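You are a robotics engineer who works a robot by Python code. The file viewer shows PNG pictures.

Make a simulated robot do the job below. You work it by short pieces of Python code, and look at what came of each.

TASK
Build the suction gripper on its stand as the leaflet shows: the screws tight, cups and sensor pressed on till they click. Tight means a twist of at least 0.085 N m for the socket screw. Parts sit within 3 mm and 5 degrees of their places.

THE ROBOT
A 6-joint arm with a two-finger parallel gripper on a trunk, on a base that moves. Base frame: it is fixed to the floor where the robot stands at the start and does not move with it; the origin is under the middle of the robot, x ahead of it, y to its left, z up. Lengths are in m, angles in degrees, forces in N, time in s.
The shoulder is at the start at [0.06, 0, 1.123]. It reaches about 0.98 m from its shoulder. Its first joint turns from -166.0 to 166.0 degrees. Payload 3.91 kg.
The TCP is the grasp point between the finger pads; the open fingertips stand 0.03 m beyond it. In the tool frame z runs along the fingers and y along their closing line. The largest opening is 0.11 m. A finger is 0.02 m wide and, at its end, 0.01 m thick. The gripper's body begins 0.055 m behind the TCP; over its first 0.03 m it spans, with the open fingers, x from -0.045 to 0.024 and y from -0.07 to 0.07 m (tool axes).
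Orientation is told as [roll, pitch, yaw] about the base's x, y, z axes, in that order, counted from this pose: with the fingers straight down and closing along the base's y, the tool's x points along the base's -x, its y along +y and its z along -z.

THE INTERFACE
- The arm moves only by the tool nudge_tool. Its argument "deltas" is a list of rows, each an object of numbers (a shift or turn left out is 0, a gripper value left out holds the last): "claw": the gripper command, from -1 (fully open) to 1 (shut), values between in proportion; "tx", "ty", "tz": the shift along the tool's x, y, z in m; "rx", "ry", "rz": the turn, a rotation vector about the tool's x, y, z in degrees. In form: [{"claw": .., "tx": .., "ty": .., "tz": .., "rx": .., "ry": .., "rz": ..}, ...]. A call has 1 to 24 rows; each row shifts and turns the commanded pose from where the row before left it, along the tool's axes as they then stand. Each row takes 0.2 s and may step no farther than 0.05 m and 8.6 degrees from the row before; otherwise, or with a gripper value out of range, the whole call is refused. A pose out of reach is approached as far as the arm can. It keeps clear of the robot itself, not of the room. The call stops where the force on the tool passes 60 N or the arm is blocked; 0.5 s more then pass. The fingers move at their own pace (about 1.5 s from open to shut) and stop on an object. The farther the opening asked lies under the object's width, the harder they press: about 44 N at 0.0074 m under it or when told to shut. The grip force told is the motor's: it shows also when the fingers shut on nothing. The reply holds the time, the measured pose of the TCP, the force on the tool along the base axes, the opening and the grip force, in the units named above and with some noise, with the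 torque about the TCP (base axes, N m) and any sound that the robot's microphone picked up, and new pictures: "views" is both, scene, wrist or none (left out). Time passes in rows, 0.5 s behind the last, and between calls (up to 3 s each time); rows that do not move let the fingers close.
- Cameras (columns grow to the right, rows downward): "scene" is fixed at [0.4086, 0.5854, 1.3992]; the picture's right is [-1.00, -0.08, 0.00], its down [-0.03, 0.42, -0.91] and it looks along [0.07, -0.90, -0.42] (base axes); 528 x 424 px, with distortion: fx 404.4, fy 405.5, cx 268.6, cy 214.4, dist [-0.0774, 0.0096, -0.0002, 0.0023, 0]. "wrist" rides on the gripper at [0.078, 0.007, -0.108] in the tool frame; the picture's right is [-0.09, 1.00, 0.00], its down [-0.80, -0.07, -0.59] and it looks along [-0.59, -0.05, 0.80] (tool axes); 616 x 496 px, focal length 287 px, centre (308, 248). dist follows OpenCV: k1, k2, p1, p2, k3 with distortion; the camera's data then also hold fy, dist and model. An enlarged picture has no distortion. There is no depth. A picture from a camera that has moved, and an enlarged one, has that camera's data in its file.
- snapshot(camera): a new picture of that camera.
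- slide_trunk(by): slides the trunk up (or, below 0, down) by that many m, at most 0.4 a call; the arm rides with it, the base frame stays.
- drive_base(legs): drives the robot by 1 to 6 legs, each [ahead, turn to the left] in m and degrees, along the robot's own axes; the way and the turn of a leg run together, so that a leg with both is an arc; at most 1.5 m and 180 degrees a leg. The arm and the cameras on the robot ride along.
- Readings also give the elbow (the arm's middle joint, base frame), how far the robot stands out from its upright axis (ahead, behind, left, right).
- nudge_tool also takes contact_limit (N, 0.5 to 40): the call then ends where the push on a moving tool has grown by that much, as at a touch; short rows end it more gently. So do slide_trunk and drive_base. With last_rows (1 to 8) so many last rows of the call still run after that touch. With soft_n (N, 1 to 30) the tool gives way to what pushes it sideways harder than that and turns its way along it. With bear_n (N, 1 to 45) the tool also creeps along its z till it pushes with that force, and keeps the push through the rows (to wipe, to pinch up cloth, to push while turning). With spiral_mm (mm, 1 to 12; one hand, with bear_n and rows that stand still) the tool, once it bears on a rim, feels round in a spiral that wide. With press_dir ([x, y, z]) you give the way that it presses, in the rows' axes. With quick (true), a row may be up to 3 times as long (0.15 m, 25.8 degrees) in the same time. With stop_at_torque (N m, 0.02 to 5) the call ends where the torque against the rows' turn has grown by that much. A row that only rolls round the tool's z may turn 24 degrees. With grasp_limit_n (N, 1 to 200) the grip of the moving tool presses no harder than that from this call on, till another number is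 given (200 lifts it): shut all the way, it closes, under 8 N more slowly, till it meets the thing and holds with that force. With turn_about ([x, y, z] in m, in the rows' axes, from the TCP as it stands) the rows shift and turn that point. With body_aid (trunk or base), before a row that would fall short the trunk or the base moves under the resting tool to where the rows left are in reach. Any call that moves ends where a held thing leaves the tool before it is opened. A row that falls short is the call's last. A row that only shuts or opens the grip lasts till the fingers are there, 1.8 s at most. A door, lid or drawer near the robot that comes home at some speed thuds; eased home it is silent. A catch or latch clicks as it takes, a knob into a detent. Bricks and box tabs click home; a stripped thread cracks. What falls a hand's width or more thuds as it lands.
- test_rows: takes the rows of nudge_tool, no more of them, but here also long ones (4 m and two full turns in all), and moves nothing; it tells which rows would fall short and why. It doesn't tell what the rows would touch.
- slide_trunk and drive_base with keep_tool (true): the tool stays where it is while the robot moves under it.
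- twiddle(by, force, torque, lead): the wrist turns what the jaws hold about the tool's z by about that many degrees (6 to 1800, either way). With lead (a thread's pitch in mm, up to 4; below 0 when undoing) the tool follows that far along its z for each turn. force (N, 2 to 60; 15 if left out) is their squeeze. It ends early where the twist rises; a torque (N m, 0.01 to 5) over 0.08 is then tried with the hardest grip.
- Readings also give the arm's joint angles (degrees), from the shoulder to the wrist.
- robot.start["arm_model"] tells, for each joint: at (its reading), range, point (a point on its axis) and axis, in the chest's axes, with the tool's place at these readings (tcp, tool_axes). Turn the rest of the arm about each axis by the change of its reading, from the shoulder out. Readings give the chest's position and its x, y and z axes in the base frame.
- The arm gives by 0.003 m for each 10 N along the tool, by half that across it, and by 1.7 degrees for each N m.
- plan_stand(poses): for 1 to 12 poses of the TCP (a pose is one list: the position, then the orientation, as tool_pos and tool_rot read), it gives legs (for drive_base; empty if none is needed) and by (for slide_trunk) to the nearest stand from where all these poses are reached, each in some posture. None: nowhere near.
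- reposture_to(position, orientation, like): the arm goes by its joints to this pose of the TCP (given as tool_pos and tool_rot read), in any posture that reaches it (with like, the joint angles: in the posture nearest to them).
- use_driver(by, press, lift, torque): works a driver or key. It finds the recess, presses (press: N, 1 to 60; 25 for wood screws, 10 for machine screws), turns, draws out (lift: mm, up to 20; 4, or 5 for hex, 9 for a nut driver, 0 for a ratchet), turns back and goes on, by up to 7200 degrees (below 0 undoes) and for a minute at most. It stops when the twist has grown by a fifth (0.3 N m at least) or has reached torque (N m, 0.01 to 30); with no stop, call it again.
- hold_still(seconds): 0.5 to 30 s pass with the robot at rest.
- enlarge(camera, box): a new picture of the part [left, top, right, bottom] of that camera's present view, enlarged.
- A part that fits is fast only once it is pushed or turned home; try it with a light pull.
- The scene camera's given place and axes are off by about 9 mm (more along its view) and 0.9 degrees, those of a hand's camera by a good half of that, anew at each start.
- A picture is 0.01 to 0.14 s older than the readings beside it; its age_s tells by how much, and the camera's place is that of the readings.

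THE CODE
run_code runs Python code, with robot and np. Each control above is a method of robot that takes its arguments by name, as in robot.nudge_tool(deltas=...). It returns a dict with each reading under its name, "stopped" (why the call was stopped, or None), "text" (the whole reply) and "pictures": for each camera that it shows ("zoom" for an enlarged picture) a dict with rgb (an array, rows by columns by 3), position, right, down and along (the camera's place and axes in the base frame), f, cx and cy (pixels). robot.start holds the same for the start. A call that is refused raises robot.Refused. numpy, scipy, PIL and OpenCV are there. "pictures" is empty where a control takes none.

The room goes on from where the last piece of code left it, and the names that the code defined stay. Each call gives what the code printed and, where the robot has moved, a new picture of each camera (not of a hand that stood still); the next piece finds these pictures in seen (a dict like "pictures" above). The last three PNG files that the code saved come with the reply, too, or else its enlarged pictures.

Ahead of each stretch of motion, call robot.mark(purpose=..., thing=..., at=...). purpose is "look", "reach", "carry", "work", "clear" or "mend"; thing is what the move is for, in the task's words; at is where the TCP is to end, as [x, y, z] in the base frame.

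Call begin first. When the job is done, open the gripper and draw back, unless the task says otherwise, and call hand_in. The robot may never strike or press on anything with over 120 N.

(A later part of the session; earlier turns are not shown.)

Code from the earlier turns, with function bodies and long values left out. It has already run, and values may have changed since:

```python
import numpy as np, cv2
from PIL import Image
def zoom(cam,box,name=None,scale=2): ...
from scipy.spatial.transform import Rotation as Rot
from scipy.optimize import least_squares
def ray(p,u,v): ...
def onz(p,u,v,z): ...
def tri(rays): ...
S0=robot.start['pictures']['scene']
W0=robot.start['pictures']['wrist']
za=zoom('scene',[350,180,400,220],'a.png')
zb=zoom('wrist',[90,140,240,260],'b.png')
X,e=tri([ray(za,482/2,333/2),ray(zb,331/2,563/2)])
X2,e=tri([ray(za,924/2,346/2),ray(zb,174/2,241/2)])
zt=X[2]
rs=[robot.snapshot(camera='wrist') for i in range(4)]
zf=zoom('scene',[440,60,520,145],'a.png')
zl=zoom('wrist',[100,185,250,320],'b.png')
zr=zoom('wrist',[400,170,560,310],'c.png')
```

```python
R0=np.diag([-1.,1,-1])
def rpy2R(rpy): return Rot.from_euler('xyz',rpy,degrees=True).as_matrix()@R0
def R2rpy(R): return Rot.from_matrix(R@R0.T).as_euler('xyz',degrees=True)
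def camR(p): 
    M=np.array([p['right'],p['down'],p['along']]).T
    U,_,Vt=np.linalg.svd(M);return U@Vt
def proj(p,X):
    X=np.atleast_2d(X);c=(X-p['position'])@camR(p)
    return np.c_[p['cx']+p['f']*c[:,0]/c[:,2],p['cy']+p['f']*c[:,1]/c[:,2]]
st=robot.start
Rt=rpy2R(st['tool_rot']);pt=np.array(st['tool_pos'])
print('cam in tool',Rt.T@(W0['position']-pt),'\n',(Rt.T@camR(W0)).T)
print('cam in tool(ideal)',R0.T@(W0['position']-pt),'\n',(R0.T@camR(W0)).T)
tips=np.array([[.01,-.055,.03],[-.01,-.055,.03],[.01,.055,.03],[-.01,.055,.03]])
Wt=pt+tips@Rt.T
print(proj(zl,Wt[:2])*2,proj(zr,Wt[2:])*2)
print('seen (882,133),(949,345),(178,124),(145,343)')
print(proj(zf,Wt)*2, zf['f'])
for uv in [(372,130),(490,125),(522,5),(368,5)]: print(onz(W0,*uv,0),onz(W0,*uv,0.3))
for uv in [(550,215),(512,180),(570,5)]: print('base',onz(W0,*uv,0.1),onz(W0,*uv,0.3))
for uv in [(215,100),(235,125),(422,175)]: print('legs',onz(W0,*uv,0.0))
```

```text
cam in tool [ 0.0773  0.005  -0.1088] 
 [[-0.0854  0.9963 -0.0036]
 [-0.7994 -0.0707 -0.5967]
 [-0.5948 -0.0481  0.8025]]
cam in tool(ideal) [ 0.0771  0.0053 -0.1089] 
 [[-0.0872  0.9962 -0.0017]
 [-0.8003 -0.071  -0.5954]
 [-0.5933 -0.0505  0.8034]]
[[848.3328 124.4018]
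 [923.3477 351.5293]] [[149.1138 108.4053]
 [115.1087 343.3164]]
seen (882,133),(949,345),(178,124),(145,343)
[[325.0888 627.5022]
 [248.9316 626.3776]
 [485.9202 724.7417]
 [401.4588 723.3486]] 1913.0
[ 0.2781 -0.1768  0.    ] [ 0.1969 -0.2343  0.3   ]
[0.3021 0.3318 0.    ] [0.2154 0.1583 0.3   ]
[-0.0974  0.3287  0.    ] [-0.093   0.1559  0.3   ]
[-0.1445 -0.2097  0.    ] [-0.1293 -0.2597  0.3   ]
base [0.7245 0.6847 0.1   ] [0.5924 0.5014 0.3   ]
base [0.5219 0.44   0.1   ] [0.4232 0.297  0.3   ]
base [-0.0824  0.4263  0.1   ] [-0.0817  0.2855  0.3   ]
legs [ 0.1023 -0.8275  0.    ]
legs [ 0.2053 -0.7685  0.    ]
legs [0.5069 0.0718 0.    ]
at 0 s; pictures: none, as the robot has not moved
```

```python
from scipy.ndimage import map_coordinates, gaussian_filter
def rawproj(p,X):
    X=np.atleast_2d(X);c=(X-p['position'])@camR(p)
    x=c[:,0]/c[:,2];y=c[:,1]/c[:,2]
    if p.get('dist') is not None:
        k1,k2,p1,p2,k3=p['dist'];r2=x*x+y*y;k=1+k1*r2+k2*r2**2+k3*r2**3
        x,y=x*k+2*p1*x*y+p2*(r2+2*x*x),y*k+p1*(r2+2*y*y)+2*p2*x*y
    return np.c_[p['cx']+p['f']*x,p['cy']+p.get('fy',p['f'])*y]
def show(p,name,marks=(),scale=2,crop=None):
    im=cv2.resize(np.ascontiguousarray(p['rgb']).astype(np.uint8),None,fx=scale,fy=scale,interpolation=cv2.INTER_CUBIC)
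    for m in marks:
        pts,col=m
        for q in np.atleast_2d(pts):
            cv2.circle(im,(int(round((q[0]+.5)*scale-.5)),int(round((q[1]+.5)*scale-.5))),1,col,-1)
    Image.fromarray(im).save(name)
def fitcircle(p,C0,r0,win=0.0015,arc=None,sign=0,fixr=False,N=48,its=3,chan=None,sig=1.0):
    img=p['rgb'].astype(float)
    if chan is not None: img=(img@np.array(chan,float))[...,None]
    img=np.stack([gaussian_filter(img[...,k],sig) for k in range(img.shape[2])],-1)
    C=np.array(C0,float);r=r0
    th=np.linspace(0,2*np.pi,N,endpoint=False) if arc is None else np.radians(np.linspace(arc[0],arc[1],N))
    D=np.c_[np.cos(th),np.sin(th),0*th]
    for it in range(its):
        w=win if it==0 else win*0.6
        s=np.linspace(-w,w,61);E=[];G=[]
        for d in D:
            P=C+np.outer(r+s,d);uv=proj(p,P)
            pr=np.stack([map_coordinates(img[...,k],[uv[:,1],uv[:,0]],order=1,mode='nearest') for k in range(img.shape[2])],-1)
            g=np.gradient(pr,axis=0)
            g=np.linalg.norm(g,axis=1) if sign==0 else sign*g.mean(1)
            g=gaussian_filter(g,1.5);i=np.argmax(g[2:-2])+2
            den=g[i-1]-2*g[i]+g[i+1];o=0.5*(g[i-1]-g[i+1])/den if den<0 else 0
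            E.append(C+(r+s[i]+np.clip(o,-1,1)*(s[1]-s[0]))*d);G.append(g[i])
        E=np.array(E)
        f=lambda q:np.hypot(E[:,0]-q[0],E[:,1]-q[1])-(r0 if fixr else q[2])
        sol=least_squares(f,[C[0],C[1],r],loss='cauchy',f_scale=0.00015,x_scale=1e-3)
        C[:2]=sol.x[:2];r=r0 if fixr else sol.x[2]
    res=np.median(np.abs(f(sol.x)))
    return dict(C=C,r=r,res=res,uv=proj(p,C)[0],E=proj(p,E),ring=proj(p,C+r*np.c_[np.cos(np.linspace(0,6.283,40)),np.sin(np.linspace(0,6.283,40)),np.zeros(40)]))
zs=zoom('scene',[240,200,320,270]); zbod=zoom('scene',[295,175,365,225])
# stand heights from vertical edges
def height(p,uvlow,zlow,uvhigh):
    P=onz(p,*uvlow,zlow);o,d=ray(p,*uvhigh)
    t=((P-o)[:2]@d[:2])/(d[:2]@d[:2]);return P,o+t*d
h=lambda *a:tuple(np.array(a)/2)
print('plate',height(zs,h(648,793),zt,h(648,762)))
print('body',height(zbod,h(882,559),zt,h(893,469)),height(zbod,h(140,450),zt,h(145,360)))
for uv in [(785,483),(255,620),(617,703)]: print(onz(zs,*h(*uv),zt+0.011))
for z in [0.915,0.92,0.925,0.93]:
    P=np.array([onz(zs,*h(*uv),z) for uv in [(494,249),(637,277),(421,324),(568,354)]])
    print(z,P.mean(0),np.linalg.norm(P[0]-P[1]),np.linalg.norm(P[0]-P[2]))
```

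```text
plate (array([ 0.422 , -0.2821,  0.8514]), array([ 0.4221, -0.2821,  0.8589]))
body (array([ 0.2232, -0.6418,  0.8514]), array([ 0.2228, -0.6417,  0.8729])) (array([ 0.3849, -0.6896,  0.8514]), array([ 0.3846, -0.6896,  0.8736]))
[ 0.3946 -0.3975  0.8624]
[ 0.5081 -0.3273  0.8624]
[ 0.4292 -0.2991  0.8624]
0.915 [ 0.4522 -0.3805  0.915 ] 0.03450233034459532 0.04075396310459406
0.92 [ 0.4517 -0.3705  0.92  ] 0.03414604853599771 0.04033312498909846
0.925 [ 0.4513 -0.3606  0.925 ] 0.03378976672740005 0.0399122868736028
0.93 [ 0.4508 -0.3506  0.93  ] 0.03343348491880242 0.03949144875810732
at 0 s; pictures: 024_zoom.png, 025_zoom.png
```

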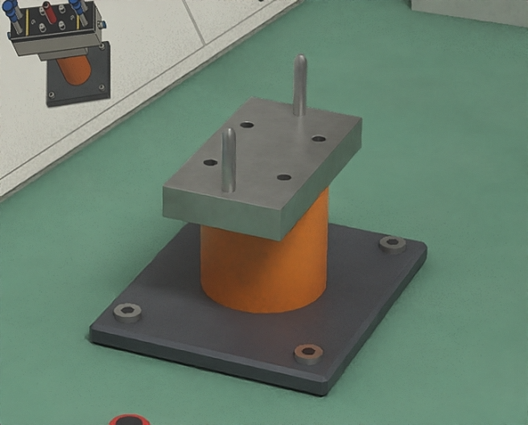

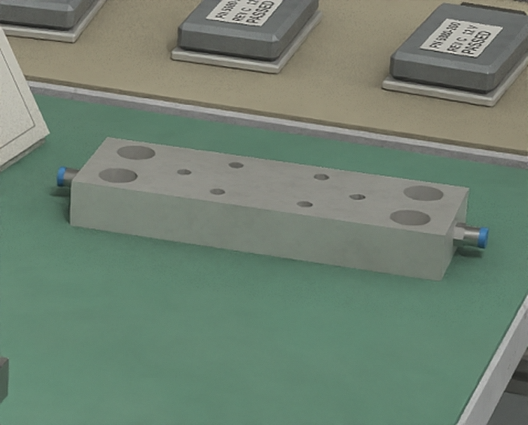

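```python
OBS=[]  # (picture, name, uv)
def fitmany(p,seeds,name=None,store=True,**kw):
    marks=[];out={}
    for n,(C,r) in seeds.items():
        k=dict(kw)
        k.setdefault('win',min(0.0015,r*0.55))
        f=fitcircle(p,C,r,**k);out[n]=f
        marks+=[(f['ring'],(255,0,0)),(f['uv'],(0,255,255))]
        print(n,f['C'],'d=%.2f res=%.3f'%(f['r']*2000,f['res']*1000))
        if store: OBS.append((p,n,f['uv']))
    if name: show(p,name,marks)
    return out
zB=zt+0.022; zS=0.924
sd={}
for n,uv,r in [('B_b1',(272,305),.008),('B_b2',(236,350),.008),('B_b3',(847,386),.008),('B_b4',(820,435),.008),('B_d1',(368,344),.003),('B_d2',(714,394),.003),('B_s1',(471,330),.003),('B_s2',(434,383),.003),('B_s3',(642,353),.003),('B_s4',(609,408),.003)]:
    sd[n]=(onz(zbod,*h(*uv),zB),r)
fb=fitmany(zbod,sd,'a.png')
sd={}
for n,uv,r in [('S_s1',(494,249),.003),('S_s2',(637,277),.003),('S_s3',(421,324),.003),('S_s4',(568,354),.003)]:
    sd[n]=(onz(zs,*h(*uv),zS),r)
fs=fitmany(zs,sd,'b.png')
def frame(P,axis):
    c=P.mean(0);a=axis/np.linalg.norm(axis);return c,np.degrees(np.arctan2(a[1],a[0])),np.c_[(P-c)@a,(P-c)@np.array([-a[1],a[0],0])]*1000
P=np.array([f['C'] for f in fb.values()]);print(frame(P,P[0]+P[1]-P[2]-P[3]))
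P=np.array([f['C'] for f in fs.values()]);print(frame(P,P[2]+P[3]-P[0]-P[1]))
print(height(zs,h(456,378),zS,h(458,254)),height(zs,h(599,227),zS,h(601,107)))
```

```text
B_b1 [ 0.3553 -0.7261  0.8734] d=17.61 res=0.153
B_b2 [ 0.3641 -0.6974  0.8734] d=17.59 res=0.138
B_b3 [ 0.2281 -0.687   0.8734] d=17.55 res=0.133
B_b4 [ 0.2369 -0.6584  0.8734] d=17.61 res=0.102
B_d1 [ 0.3341 -0.7039  0.8734] d=6.56 res=0.162
B_d2 [ 0.2579 -0.6805  0.8734] d=6.69 res=0.149
B_s1 [ 0.31   -0.7141  0.8734] d=6.78 res=0.153
B_s2 [ 0.32   -0.6818  0.8734] d=6.81 res=0.138
B_s3 [ 0.2722 -0.7026  0.8734] d=6.89 res=0.150
B_s4 [ 0.282  -0.6703  0.8734] d=6.82 res=0.132
S_s1 [ 0.4608 -0.3868  0.924 ] d=5.50 res=0.196
S_s2 [ 0.4288 -0.3756  0.924 ] d=5.56 res=0.152
S_s3 [ 0.4743 -0.3494  0.924 ] d=5.73 res=0.099
S_s4 [ 0.4423 -0.3379  0.924 ] d=5.78 res=0.104
(array([ 0.2961, -0.6922,  0.8734]), np.float64(-17.07737855735486), array([[ 66.5994, -15.0035],
       [ 66.5579,  14.9827],
       [-66.5183, -14.9462],
       [-66.4804,  14.9253],
       [ 39.8007,   0.0292],
       [-39.9069,   0.0403],
       [ 19.7418, -16.8635],
       [ 19.7942,  16.9709],
       [-19.7436, -16.9599],
       [-19.8448,  16.8245]]))
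(array([ 0.4516, -0.3624,  0.924 ]), np.float64(70.2568821726018), array([[-19.8342, -16.9666],
       [-20.069 ,  16.9666],
       [ 19.9786, -16.9861],
       [ 19.9246,  16.9861]]))
(array([ 0.465 , -0.3252,  0.924 ]), array([ 0.4647, -0.3252,  0.9529])) (array([ 0.438 , -0.4001,  0.924 ]), array([ 0.4381, -0.4001,  0.9533]))
at 0 s; pictures: a.png, b.png
```

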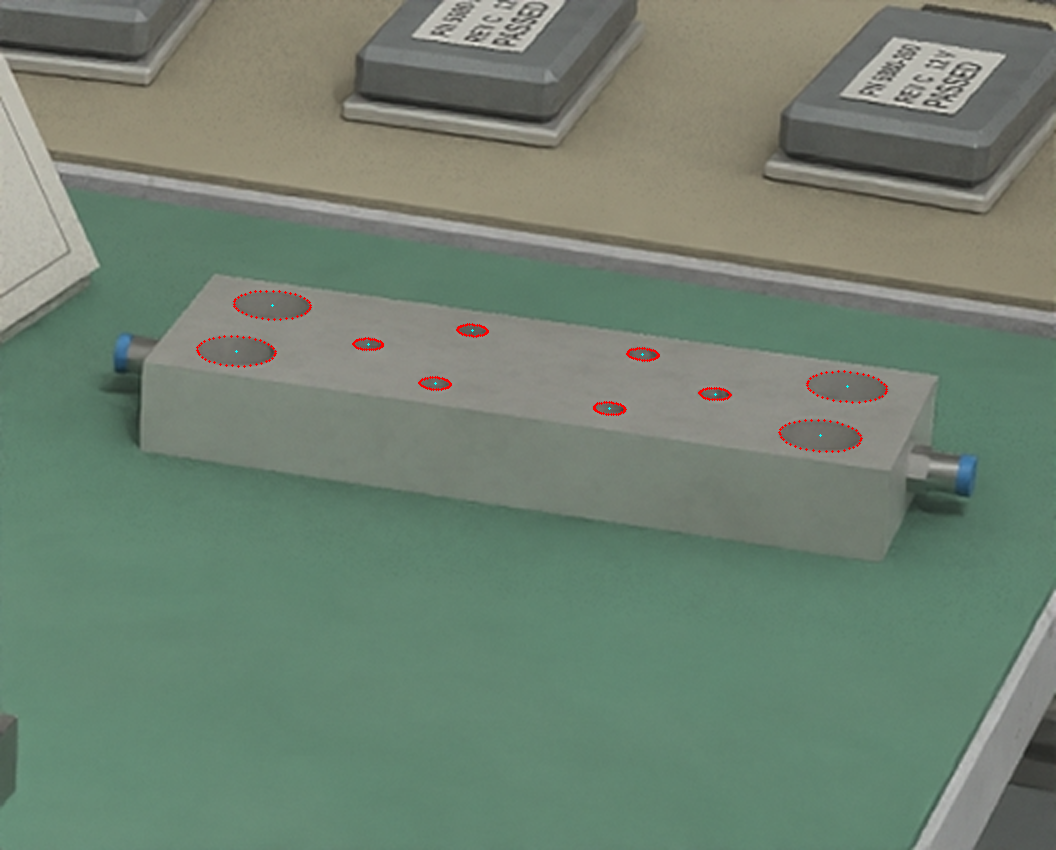

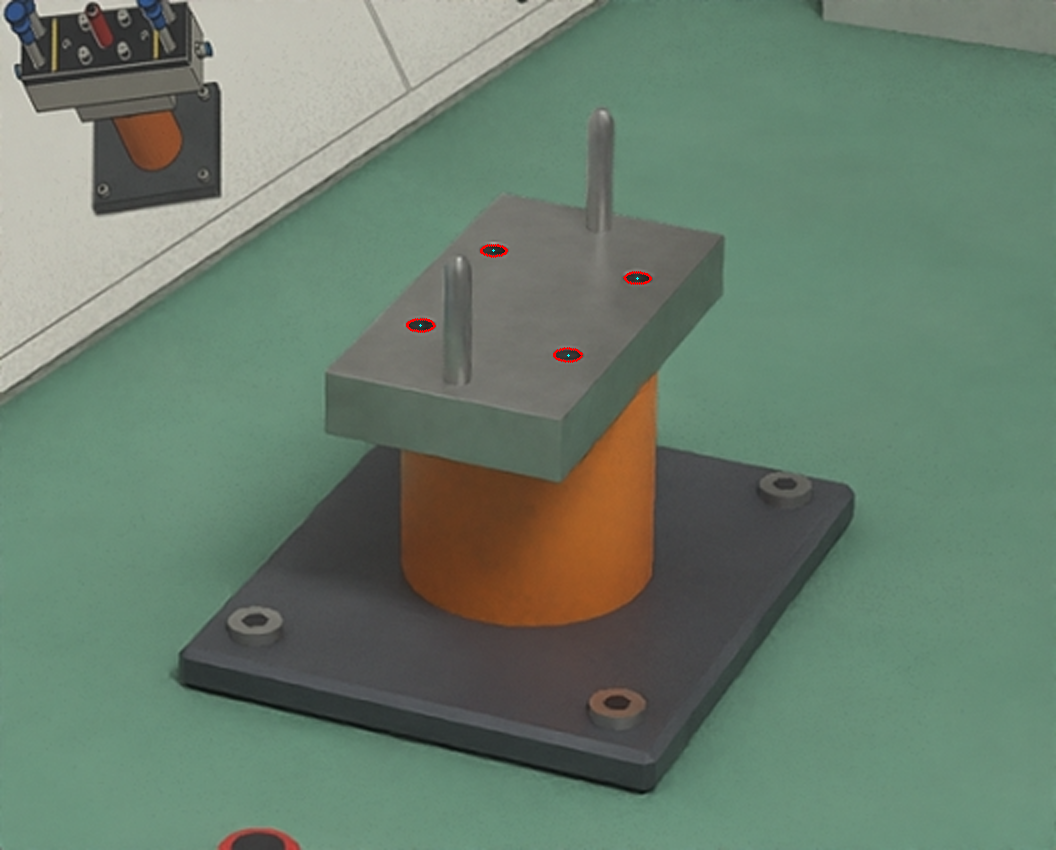

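```python
zt1=zoom('scene',[115,280,185,340],'a.png')
zt2=zoom('scene',[145,262,215,325],'b.png')
zrk=zoom('scene',[210,262,290,332],'c.png')
zcv=zoom('scene',[78,245,160,305])
```

```text
at 0 s; pictures: a.png, b.png, c.png
```

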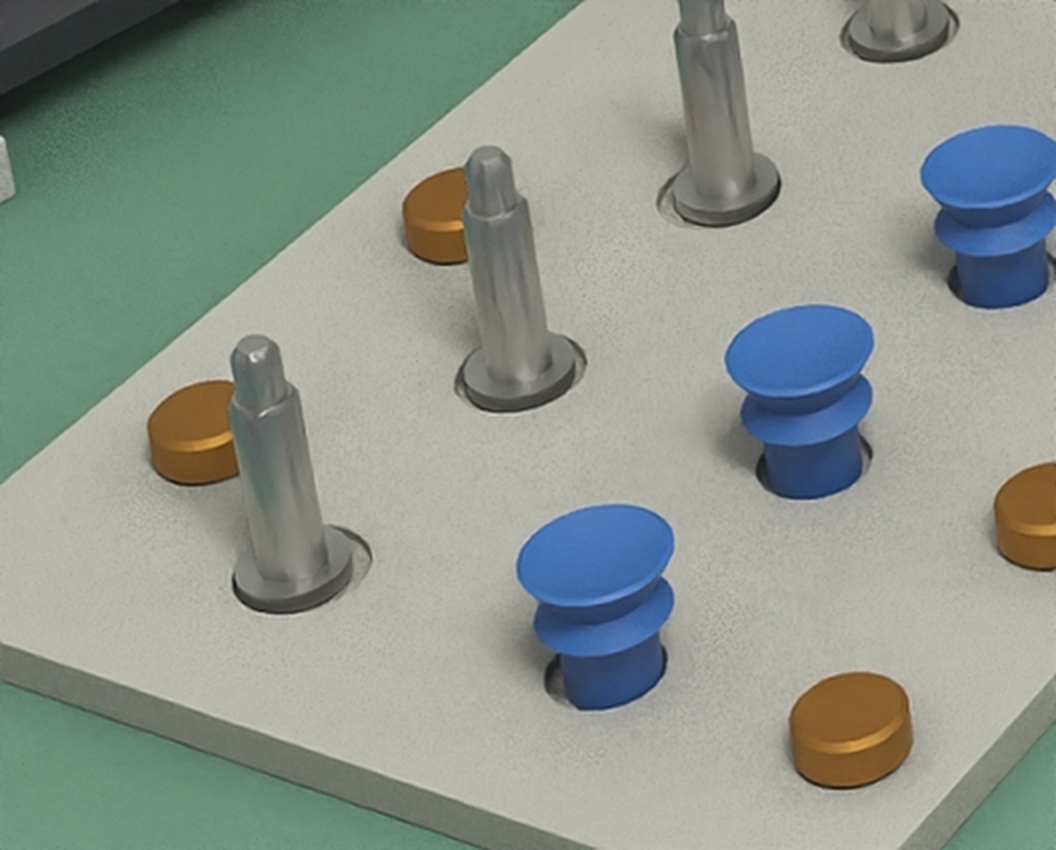

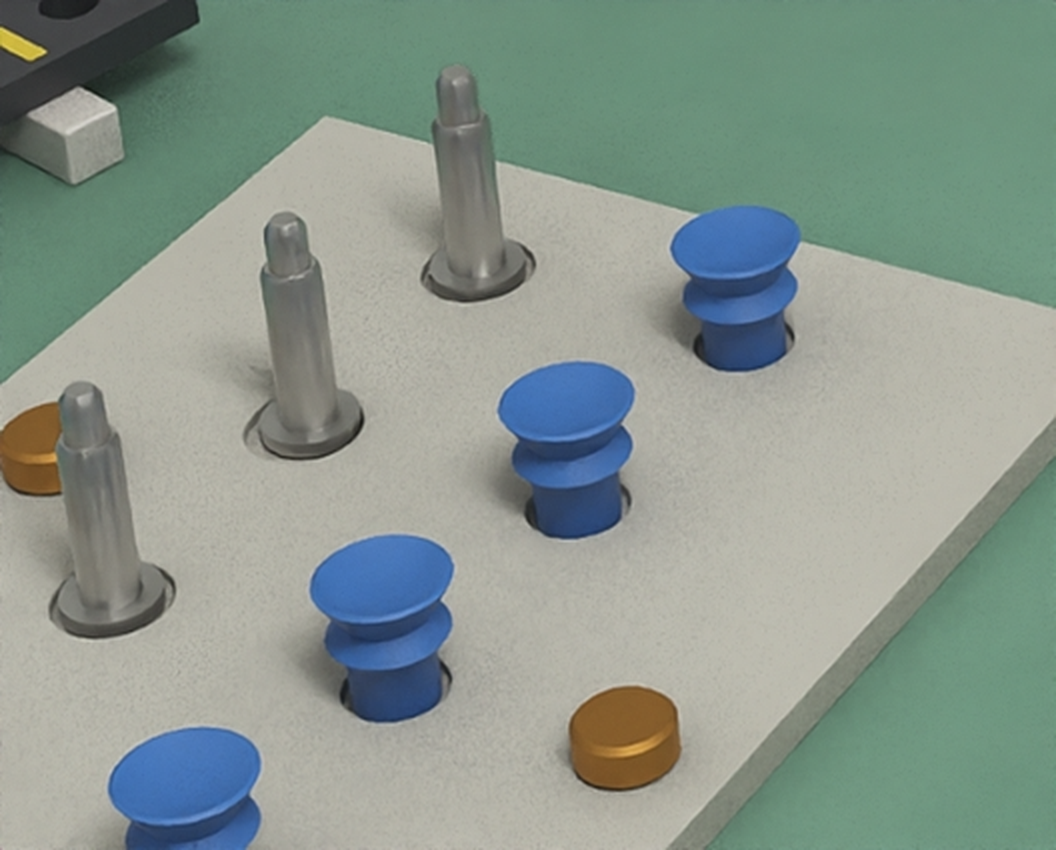

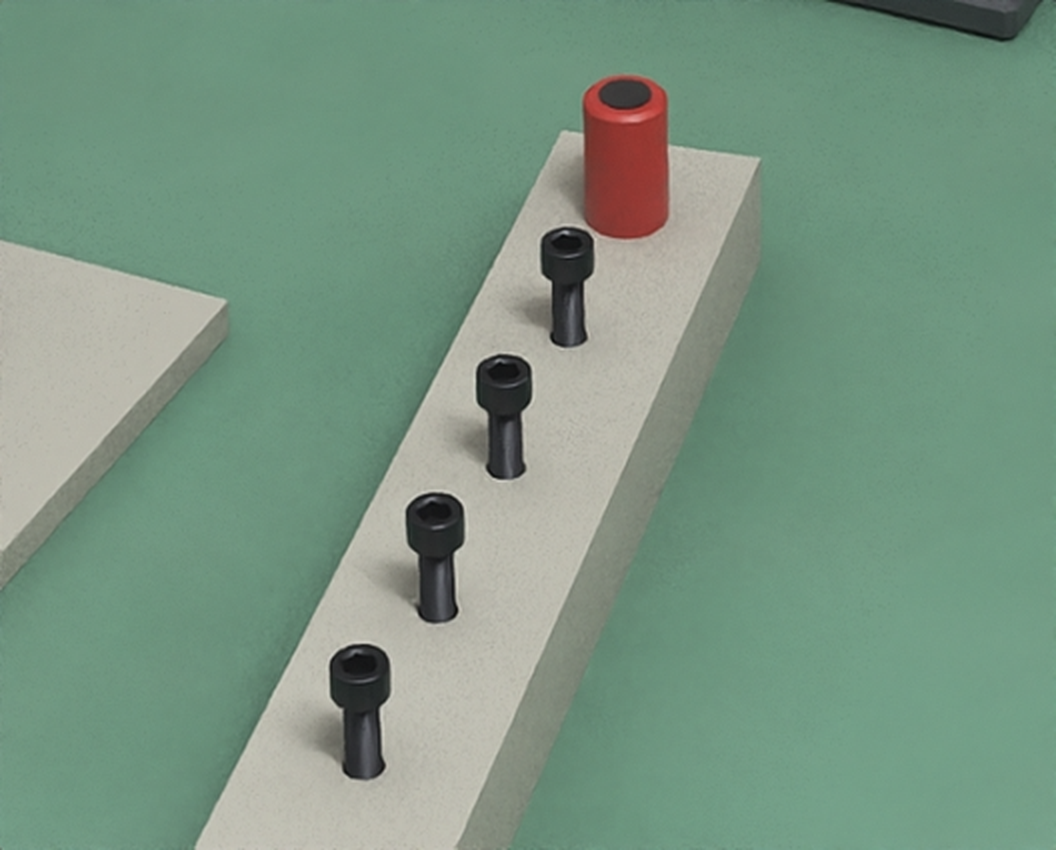

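```python
ztr_all=zoom('scene',[100,255,230,355]); zrk_all=zoom('scene',[200,260,300,350]); zck=zoom('scene',[75,220,185,305])
print('tray',height(ztr_all,h(585,771),zt,h(583,750)))
print('rack',height(zrk_all,h(461,799),zt,h(458,711)))
print('cover block',height(zck,h(333,731),zt,h(329,696)))
zT=zt+0.006; zR=zt+0.021
print('stem',height(zt1,h(292,566),zT+0.002,h(255,343)),height(zt1,h(292,566),zT+0.002,h(263,400)))
print('cup',height(zt1,h(614,672),zT,h(595,555)))
print('plug',height(zt1,h(853,745),zT,h(850,709)))
print('screw',height(zrk,h(364,765),zR,h(359,662)),height(zrk,h(364,765),zR,h(361,694)))
print('sensor',height(zrk,h(627,215),zR,h(625,94)))
sd={}
for n,uv in [('P1',(850,708))]: sd[n]=(onz(zt1,*h(*uv),zT+0.007),0.0075)
for n,uv in [('C1',(595,555)),('C2',(799,350))]: sd[n]=(onz(zt1,*h(*uv),zT+0.02),0.010)
for n,uv in [('T1',(292,566)),('T2',(518,366)),('T3',(726,183))]: sd[n]=(onz(zt1,*h(*uv),zT+0.002),0.008)
fitmany(zt1,sd,'a.png',store=False)
sd={}
for n,uv in [('R1',(359,662)),('R2',(435,510)),('R3',(504,371)),('R4',(567,243))]: sd[n]=(onz(zrk,*h(*uv),zR+0.02),0.0042)
sd['N']=(onz(zrk,*h(625,94),zR+0.025),0.0042)
fitmany(zrk,sd,'b.png',store=False)
zC=zt+0.018
sd={}
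for n,uv,r in [('V_b1',(614,377),.005),('V_b2',(684,413),.005),('V_b3',(158,603),.005),('V_b4',(225,647),.005),('V_d1',(564,438),.003),('V_d2',(291,574),.003),('V_s1',(460,449),.003),('V_s2',(538,492),.003),('V_s3',(324,516),.003),('V_s4',(401,562),.003),('V_c',(432,504),.005)]:
    sd[n]=(onz(zck,*h(*uv),zC),r)
fc=fitmany(zcv,sd,'c.png')
P=np.array([f['C'] for f in fc.values()]);print(frame(P,P[2]+P[3]-P[0]-P[1]))
print('cover thick',height(zck,h(194,729),zC-0.008,h(189,704)))
```

```text
tray (array([0.6352, 0.0296, 0.8514]), array([0.635 , 0.0295, 0.8579]))
rack (array([0.5028, 0.0065, 0.8514]), array([0.5028, 0.0065, 0.8744]))
cover block (array([ 0.8255, -0.1204,  0.8514]), array([ 0.8249, -0.1208,  0.8615]))
stem (array([ 0.7342, -0.0348,  0.8594]), array([ 0.7337, -0.035 ,  0.8997])) (array([ 0.7342, -0.0348,  0.8594]), array([ 0.734 , -0.0349,  0.8896]))
cup (array([ 0.6805, -0.0184,  0.8574]), array([ 0.6807, -0.0183,  0.8786]))
plug (array([ 0.6419, -0.0063,  0.8574]), array([ 0.6417, -0.0063,  0.8639]))
screw (array([ 0.5188, -0.0241,  0.8724]), array([ 0.5189, -0.0241,  0.8932])) (array([ 0.5188, -0.0241,  0.8724]), array([ 0.5188, -0.0241,  0.8868]))
sensor (array([ 0.4923, -0.1816,  0.8724]), array([ 0.4923, -0.1816,  0.8996]))
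P1 [ 0.6416 -0.0053  0.8644] d=16.40 res=0.094
C1 [ 0.6814 -0.02    0.8774] d=21.88 res=0.065
C2 [ 0.6665 -0.0675  0.8774] d=21.84 res=0.052
T1 [ 0.7349 -0.0366  0.8594] d=17.51 res=0.244
T2 [ 0.7175 -0.084   0.8594] d=17.65 res=0.258
T3 [ 0.7005 -0.1318  0.8594] d=16.62 res=0.221
R1 [ 0.5191 -0.0249  0.8924] d=9.63 res=0.058
R2 [ 0.5125 -0.0644  0.8924] d=9.72 res=0.115
R3 [ 0.5058 -0.1038  0.8924] d=9.72 res=0.122
R4 [ 0.4993 -0.1439  0.8924] d=8.82 res=0.170
N [ 0.4928 -0.185   0.8974] d=10.22 res=0.119
V_b1 [ 0.8052 -0.2562  0.8694] d=11.02 res=0.107
V_b2 [ 0.7801 -0.2399  0.8694] d=10.99 res=0.064
V_b3 [ 0.8776 -0.144   0.8694] d=10.93 res=0.062
V_b4 [ 0.8526 -0.1278  0.8694] d=11.04 res=0.078
V_d1 [ 0.8072 -0.2255  0.8694] d=6.72 res=0.081
V_d2 [ 0.8504 -0.1584  0.8694] d=6.77 res=0.107
V_s1 [ 0.8323 -0.2179  0.8694] d=6.98 res=0.073
V_s2 [ 0.8038 -0.1995  0.8694] d=6.95 res=0.081
V_s3 [ 0.8539 -0.1844  0.8694] d=6.99 res=0.070
V_s4 [ 0.8255 -0.166   0.8694] d=7.06 res=0.116
V_c [ 0.8289 -0.192   0.8694] d=10.41 res=0.107
(array([ 0.8288, -0.192 ,  0.8694]), np.float64(57.12976927991514), array([[-66.8013, -14.9602],
       [-66.7485,  14.9501],
       [ 66.7745, -14.9174],
       [ 66.7817,  14.9073],
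       [-39.9371,  -0.0212],
       [ 39.909 ,   0.1056],
       [-19.9353, -16.9587],
       [-19.9051,  16.935 ],
       [ 19.9347, -16.8958],
       [ 19.9532,  16.9228],
       [ -0.0258,  -0.0674]]))
cover thick (array([ 0.8511, -0.1057,  0.8614]), array([ 0.851 , -0.1058,  0.8686]))
at 0 s; pictures: a.png, b.png, c.png
```

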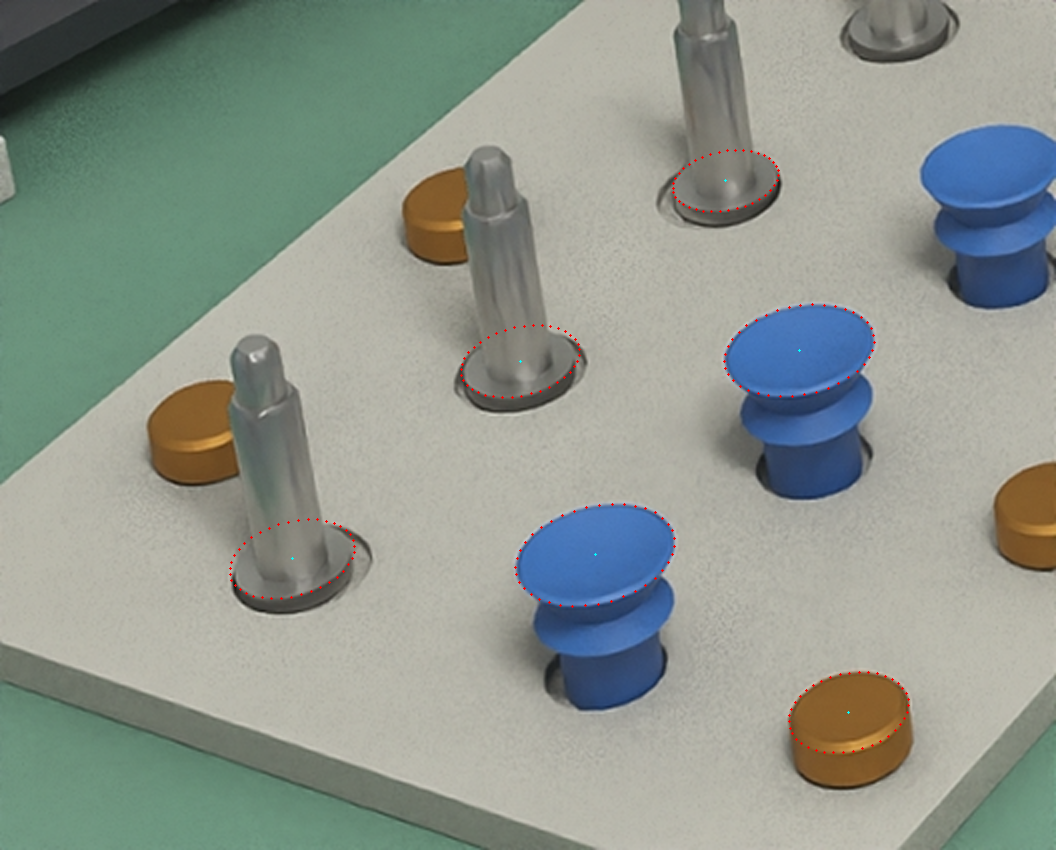

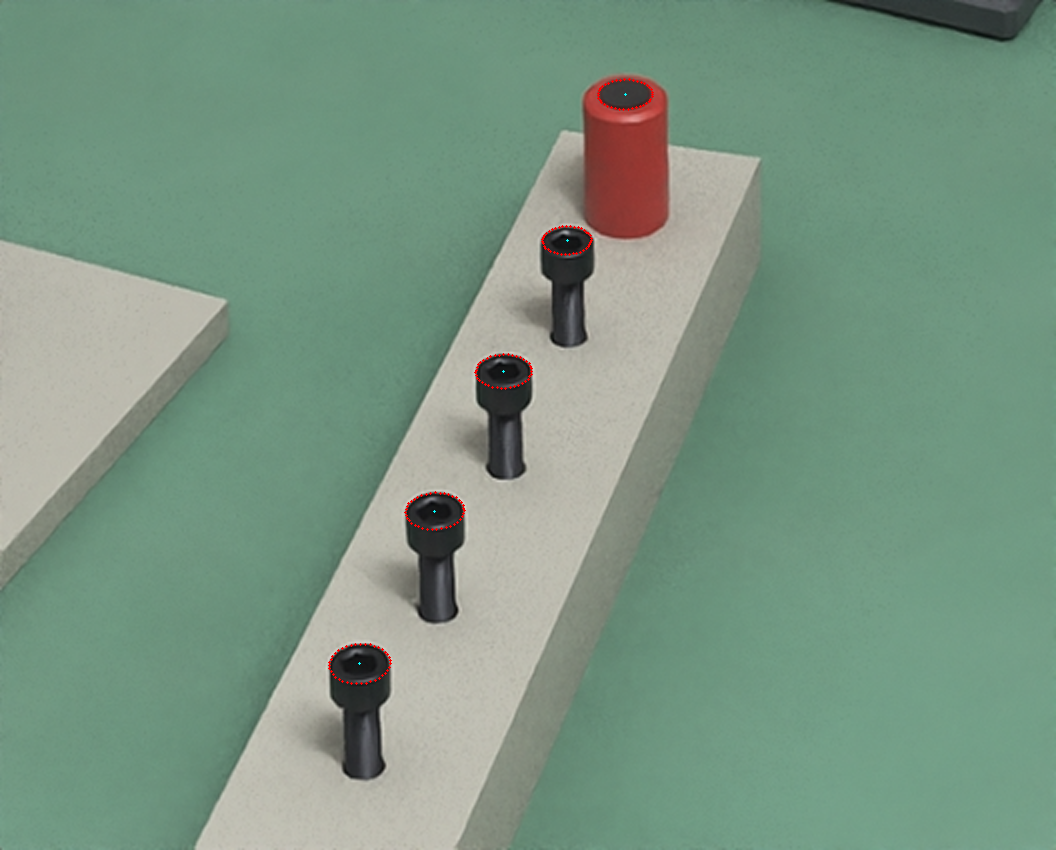

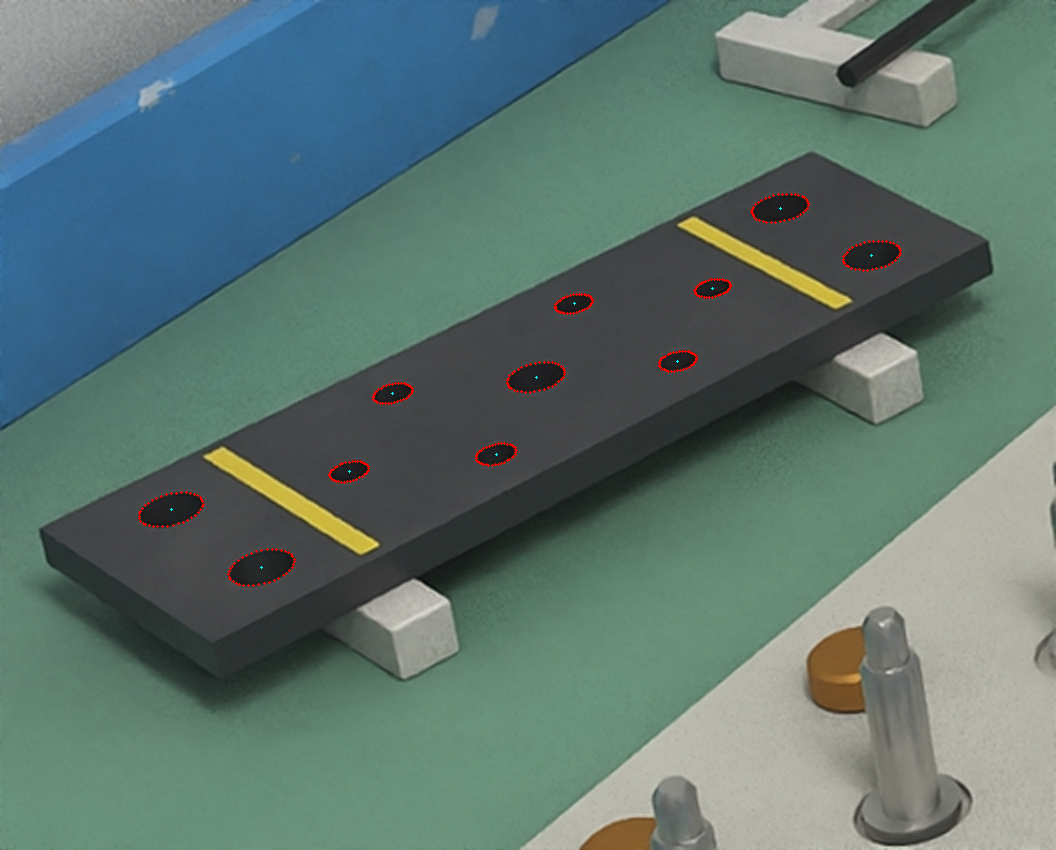

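```python
poses=[[0.296,-0.692,0.883,0,0,-17.1],[0.4516,-0.3624,1.02,0,0,70.3],[0.8288,-0.192,0.89,0,0,57.1],[0.8288,-0.192,1.0,0,0,57.1],[0.78,-0.05,0.89,0,0,-19.7],[0.519,-0.025,0.91,0,0,-19.7]]
print(robot.plan_stand(poses=poses))
print(robot.plan_stand(poses=[[p[0]-0.09]+p[1:] for p in poses]))
zq=zoom('scene',[300,200,528,424],'a.png')
```

```text
{'stopped': None, 'text': 'legs: [[0.0, -45.0], [0.2121, 0.0], [0.0, 45.0]]\nby: 0.0', 'legs': [[0.0, -45.0], [0.2121, 0.0], [0.0, 45.0]], 'by': 0.0, 'pictures': {}}
{'stopped': None, 'text': 'legs: [[0.0, -45.0], [0.1061, 0.0], [0.0, 45.0]]\nby: 0.0', 'legs': [[0.0, -45.0], [0.1061, 0.0], [0.0, 45.0]], 'by': 0.0, 'pictures': {}}
at 0 s; pictures: scene, wrist, a.png
```

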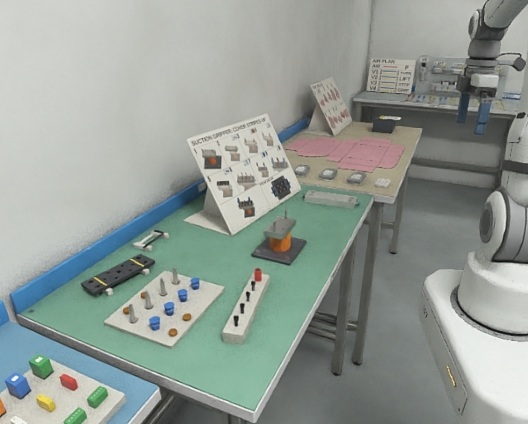

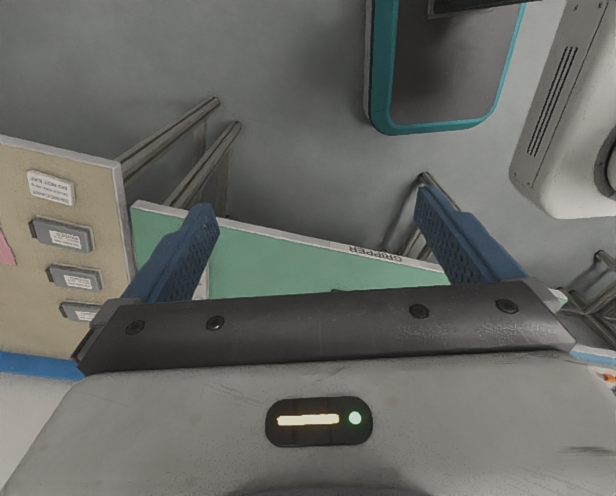

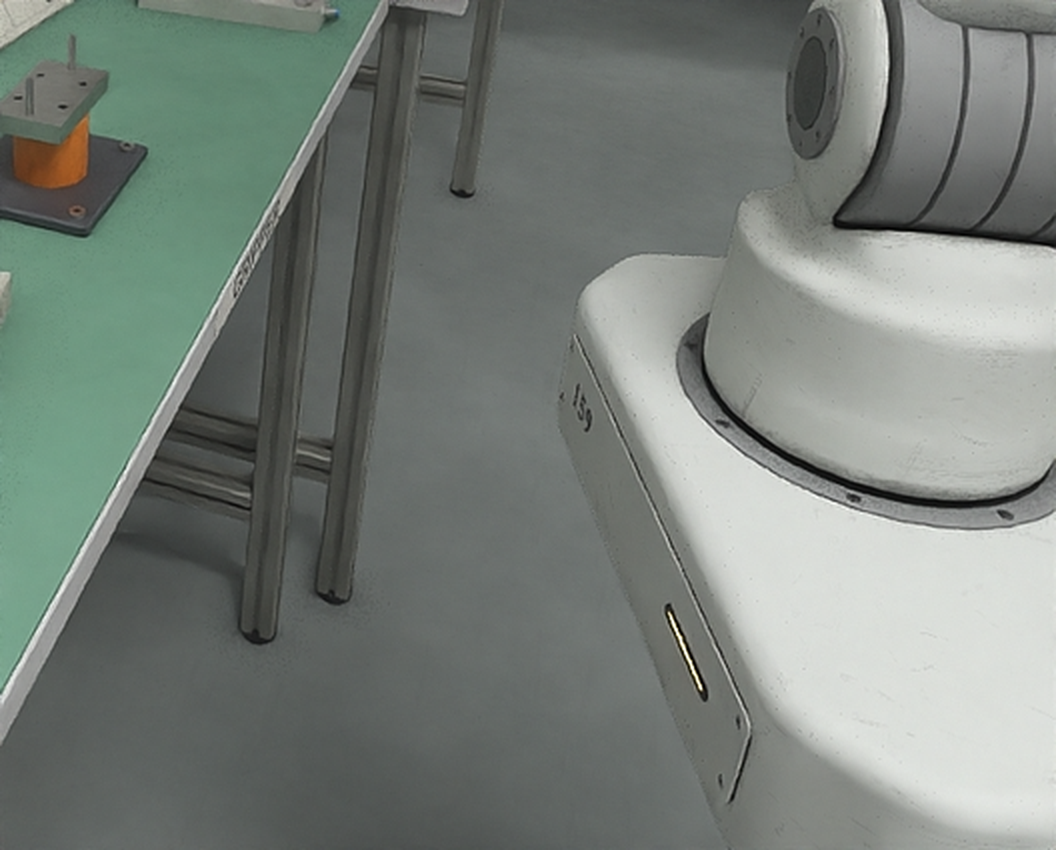

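```python
def Ryaw(y): return rpy2R([0,0,y])
def delta(p0,Ra,p1,Rb):
    t=Ra.T@(np.array(p1)-p0); rv=Rot.from_matrix(Ra.T@Rb).as_rotvec(degrees=True)
    return dict(tx=float(t[0]),ty=float(t[1]),tz=float(t[2]),rx=float(rv[0]),ry=float(rv[1]),rz=float(rv[2]))
p0=np.array(st['tool_pos'])
for sh in [0.09,0.12]:
  for q in poses:
    r=robot.test_rows(deltas=[delta(p0,R0,np.array(q[:3])-[sh,0,0],Ryaw(q[5]))])
    print(sh,q,r['text'].replace('\n',' | '))
for q in poses:
    print(q,robot.plan_stand(poses=[[q[0]-0.09]+q[1:]])['text'].replace('\n',' '))
print(onz(zq,*h(565,330),0.93),onz(zq,*h(750,740),0.93),onz(zq,*h(565,420),0.84))
```

```text
0.09 [0.296, -0.692, 0.883, 0, 0, -17.1] every row is in reach
0.09 [0.4516, -0.3624, 1.02, 0, 0, 70.3] every row is in reach
0.09 [0.8288, -0.192, 0.89, 0, 0, 57.1] every row is in reach
0.09 [0.8288, -0.192, 1.0, 0, 0, 57.1] every row is in reach
0.09 [0.78, -0.05, 0.89, 0, 0, -19.7] every row is in reach
0.09 [0.519, -0.025, 0.91, 0, 0, -19.7] every row is in reach
0.12 [0.296, -0.692, 0.883, 0, 0, -17.1] every row is in reach
0.12 [0.4516, -0.3624, 1.02, 0, 0, 70.3] every row is in reach
0.12 [0.8288, -0.192, 0.89, 0, 0, 57.1] every row is in reach
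0.12 [0.8288, -0.192, 1.0, 0, 0, 57.1] every row is in reach
0.12 [0.78, -0.05, 0.89, 0, 0, -19.7] every row is in reach
0.12 [0.519, -0.025, 0.91, 0, 0, -19.7] would fall short: row 1 (row 1: joint 3 at its end (1 is at the shoulder); short by 0.298 m and 10.0 degrees; another posture of the arm reaches the last pose; with body_aid the robot looks for a place from which the rows are in reach)
[0.296, -0.692, 0.883, 0, 0, -17.1] legs: [[0.0, -45.0], [0.1061, 0.0], [0.0, 45.0]] by: 0.0
[0.4516, -0.3624, 1.02, 0, 0, 70.3] legs: [] by: 0.0
[0.8288, -0.192, 0.89, 0, 0, 57.1] legs: [[0.0, -45.0], [0.1061, 0.0], [0.0, 45.0]] by: 0.0
[0.8288, -0.192, 1.0, 0, 0, 57.1] legs: [[0.0, -45.0], [0.1061, 0.0], [0.0, 45.0]] by: 0.0
[0.78, -0.05, 0.89, 0, 0, -19.7] legs: [[0.075, 0.0]] by: 0.0
[0.519, -0.025, 0.91, 0, 0, -19.7] legs: [] by: 0.0
[ 0.1606 -0.0849  0.93  ] [0.16   0.1752 0.93  ] [ 0.1366 -0.1229  0.84  ]
at 0 s; pictures: scene, wrist
```

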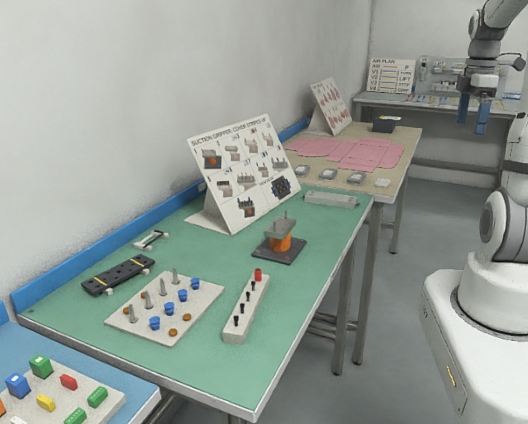

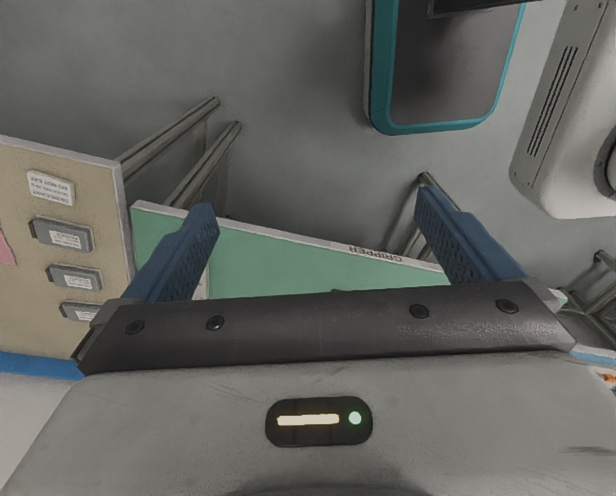

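```python
from scipy.spatial.transform import Slerp
LOG=[]
class G: pass
g=G(); g.p=np.array(st['tool_pos']); g.R=R0.copy(); g.last=st; g.claw=-1
AM=st['arm_model']
def fk(r):
    q=np.array(r['joint angles'])-np.array(AM['at'])
    M=np.eye(4)
    for i in range(7):
        ax=np.array(AM['axis'][i],float)
        if np.linalg.norm(ax)<.5: continue
        Rr=Rot.from_rotvec(ax/np.linalg.norm(ax)*np.radians(q[i])).as_matrix();pp=np.array(AM['point'][i])
        T=np.eye(4);T[:3,:3]=Rr;T[:3,3]=pp-Rr@pp;M=M@T
    p=M[:3,:3]@np.array(AM['tcp'])+M[:3,3];R=M[:3,:3]@np.array(AM['tool_axes']).T
    C=np.array(r['chest axes']).T
    return np.array(r['chest position'])+C@p, C@R
def claw_of(w): return float(np.clip(1-2*w/0.11,-1,1))
def rep(r,tag=''):
    g.last=r;LOG.append((g.p.copy(),g.R.copy(),r))
    pf,Rf=fk(r)
    print(tag,'t=%.1f'%r['clock'],'pos',np.array(r['tool_pos']),'rot',r['tool_rot'],'| meas-cmd mm',np.round((np.array(r['tool_pos'])-g.p)*1000,1),'fk-cmd',np.round((pf-g.p)*1000,1),'fkrot',np.round(R2rpy(Rf),2))
    print('    F',r['contact_force'],'T',r['wrist_torque'],'w',r['gripper_width'],'gf',r['grip_force'],'j',r['joint angles'],'chest',r['chest position'])
    known=('clock','tool_pos','tool_rot','contact_force','wrist_torque','gripper_width','grip_force','joint angles','elbow','trunk travel','robot x','stands out','chest')
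    ex=[l for l in r['text'].split('\n') if not l.startswith(known)]
    if r['stopped'] or ex: print('    STOP:',r['stopped'],'|',ex)
robot.mark(purpose='reach',thing='body block (base comes nearer to the bench)',at=[0.296,-0.692,0.885])
r=robot.drive_base(legs=[[0.10,0]])
print(r['text'])
g.p=np.array(r['tool_pos']);g.R=rpy2R(r['tool_rot'])
rep(r)
```

```text
clock: 1.4
tool_pos: [0.0994, -0.435, 1.2071]
tool_rot: [-0.1, 0.2, -0.1]
contact_force: [0.9, -0.2, -0.1]
wrist_torque: [0.01, 0.0, -0.01]
gripper_width: 0.1101
grip_force: 0.0
joint angles: [97.9, 6.4, 0.0, 105.8, 0.0, 67.8, -97.9]
elbow: [0.1464, -0.0815, 1.5165]
trunk travel left (down, up): [-0.548, 0.062]
robot x, y, heading: [0.1006, -0.002, -0.1]
stands out: [0.26, 0.26, 0.263, 0.505]
chest position: [0.1012, 0.0006, 1.1229]
chest axes: [[1.0, 0.0, -0.001], [0.0, 1.0, 0.0], [0.001, 0.0, 1.0]]
 t=1.4 pos [ 0.0994 -0.435   1.2071] rot [-0.1, 0.2, -0.1] | meas-cmd mm [0. 0. 0.] fk-cmd [ 1.6  0.7 -0.5] fkrot [0.   0.06 0.01]
    F [0.9, -0.2, -0.1] T [0.01, 0.0, -0.01] w 0.1101 gf 0.0 j [97.9, 6.4, 0.0, 105.8, 0.0, 67.8, -97.9] chest [0.1012, 0.0006, 1.1229]
at 1 s; pictures: scene, wrist
```

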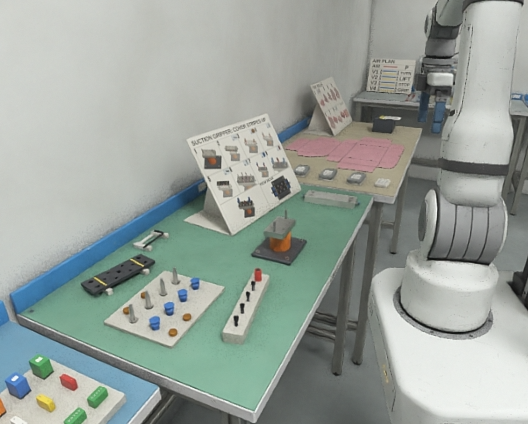

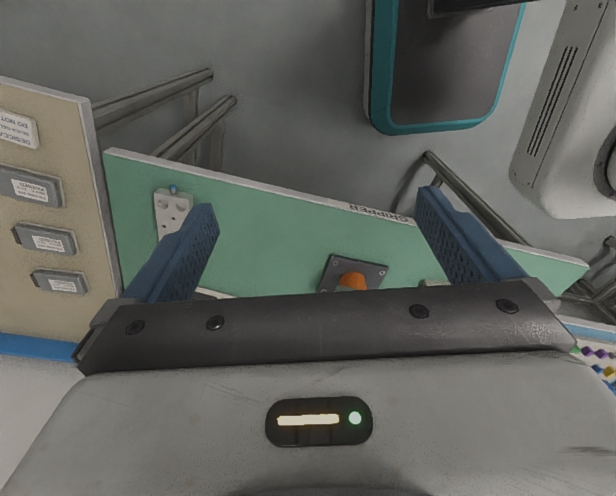

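```python
w=seen['wrist'];print({a:b for a,b in w.items() if a!='rgb'})
print(R0.T@(w['position']-g.p), R0.T@(w['position']-fk(r)[0]))
def zoomat(cam,X,half=None,name=None,mag=6):
    base=robot.snapshot(camera=cam)['pictures'][cam] if cam=='wrist' else S0
    uv=rawproj(base,X)
    W,H=(616,496) if cam=='wrist' else (528,424)
    lo=uv.min(0);hi=uv.max(0);c=(lo+hi)/2
    hw=max(W/2/mag,(hi[0]-lo[0])/2+(half or 8),((hi[1]-lo[1])/2+(half or 8))*W/H);hh=hw*H/W
    c[0]=np.clip(c[0],hw,W-hw);c[1]=np.clip(c[1],hh,H-hh)
    box=[int(round(c[0]-hw)),int(round(c[1]-hh)),int(round(c[0]+hw)),int(round(c[1]+hh))]
    p=zoom(cam,box,name);p['cam']=cam;p['box']=box
    if cam=='wrist': p['rd']=g.last;p['cmd']=(g.p.copy(),g.R.copy())
    return p
w1=zoomat('wrist',np.array([fb[n]['C'] for n in ['B_b3','B_b4','B_d2']]),name='a.png')
w2=zoomat('wrist',np.array([[0.4,-0.36,0.86]]),name='b.png')
print(proj(w1,np.array([fb[n]['C'] for n in ['B_b3','B_b4','B_d2']]))*2)
print(w1['position'],w2['position'])
```

```text
{'position': array([ 0.0233, -0.4284,  1.3154]), 'right': array([0.088 , 0.9961, 0.0001]), 'down': array([ 0.801 , -0.0709,  0.5945]), 'along': array([ 0.5922, -0.0522, -0.8041]), 'f': 287.0, 'cx': 308.0, 'cy': 248.0, 'age_s': 0.025}
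[ 0.0761  0.0066 -0.1083] [ 0.0777  0.0059 -0.1088]
[[510.9725 405.4676]
 [726.4667 444.6631]
 [629.8145 583.0956]]
[ 0.0233 -0.4284  1.3154] [ 0.0233 -0.4284  1.3154]
at 1 s; pictures: a.png, b.png
```

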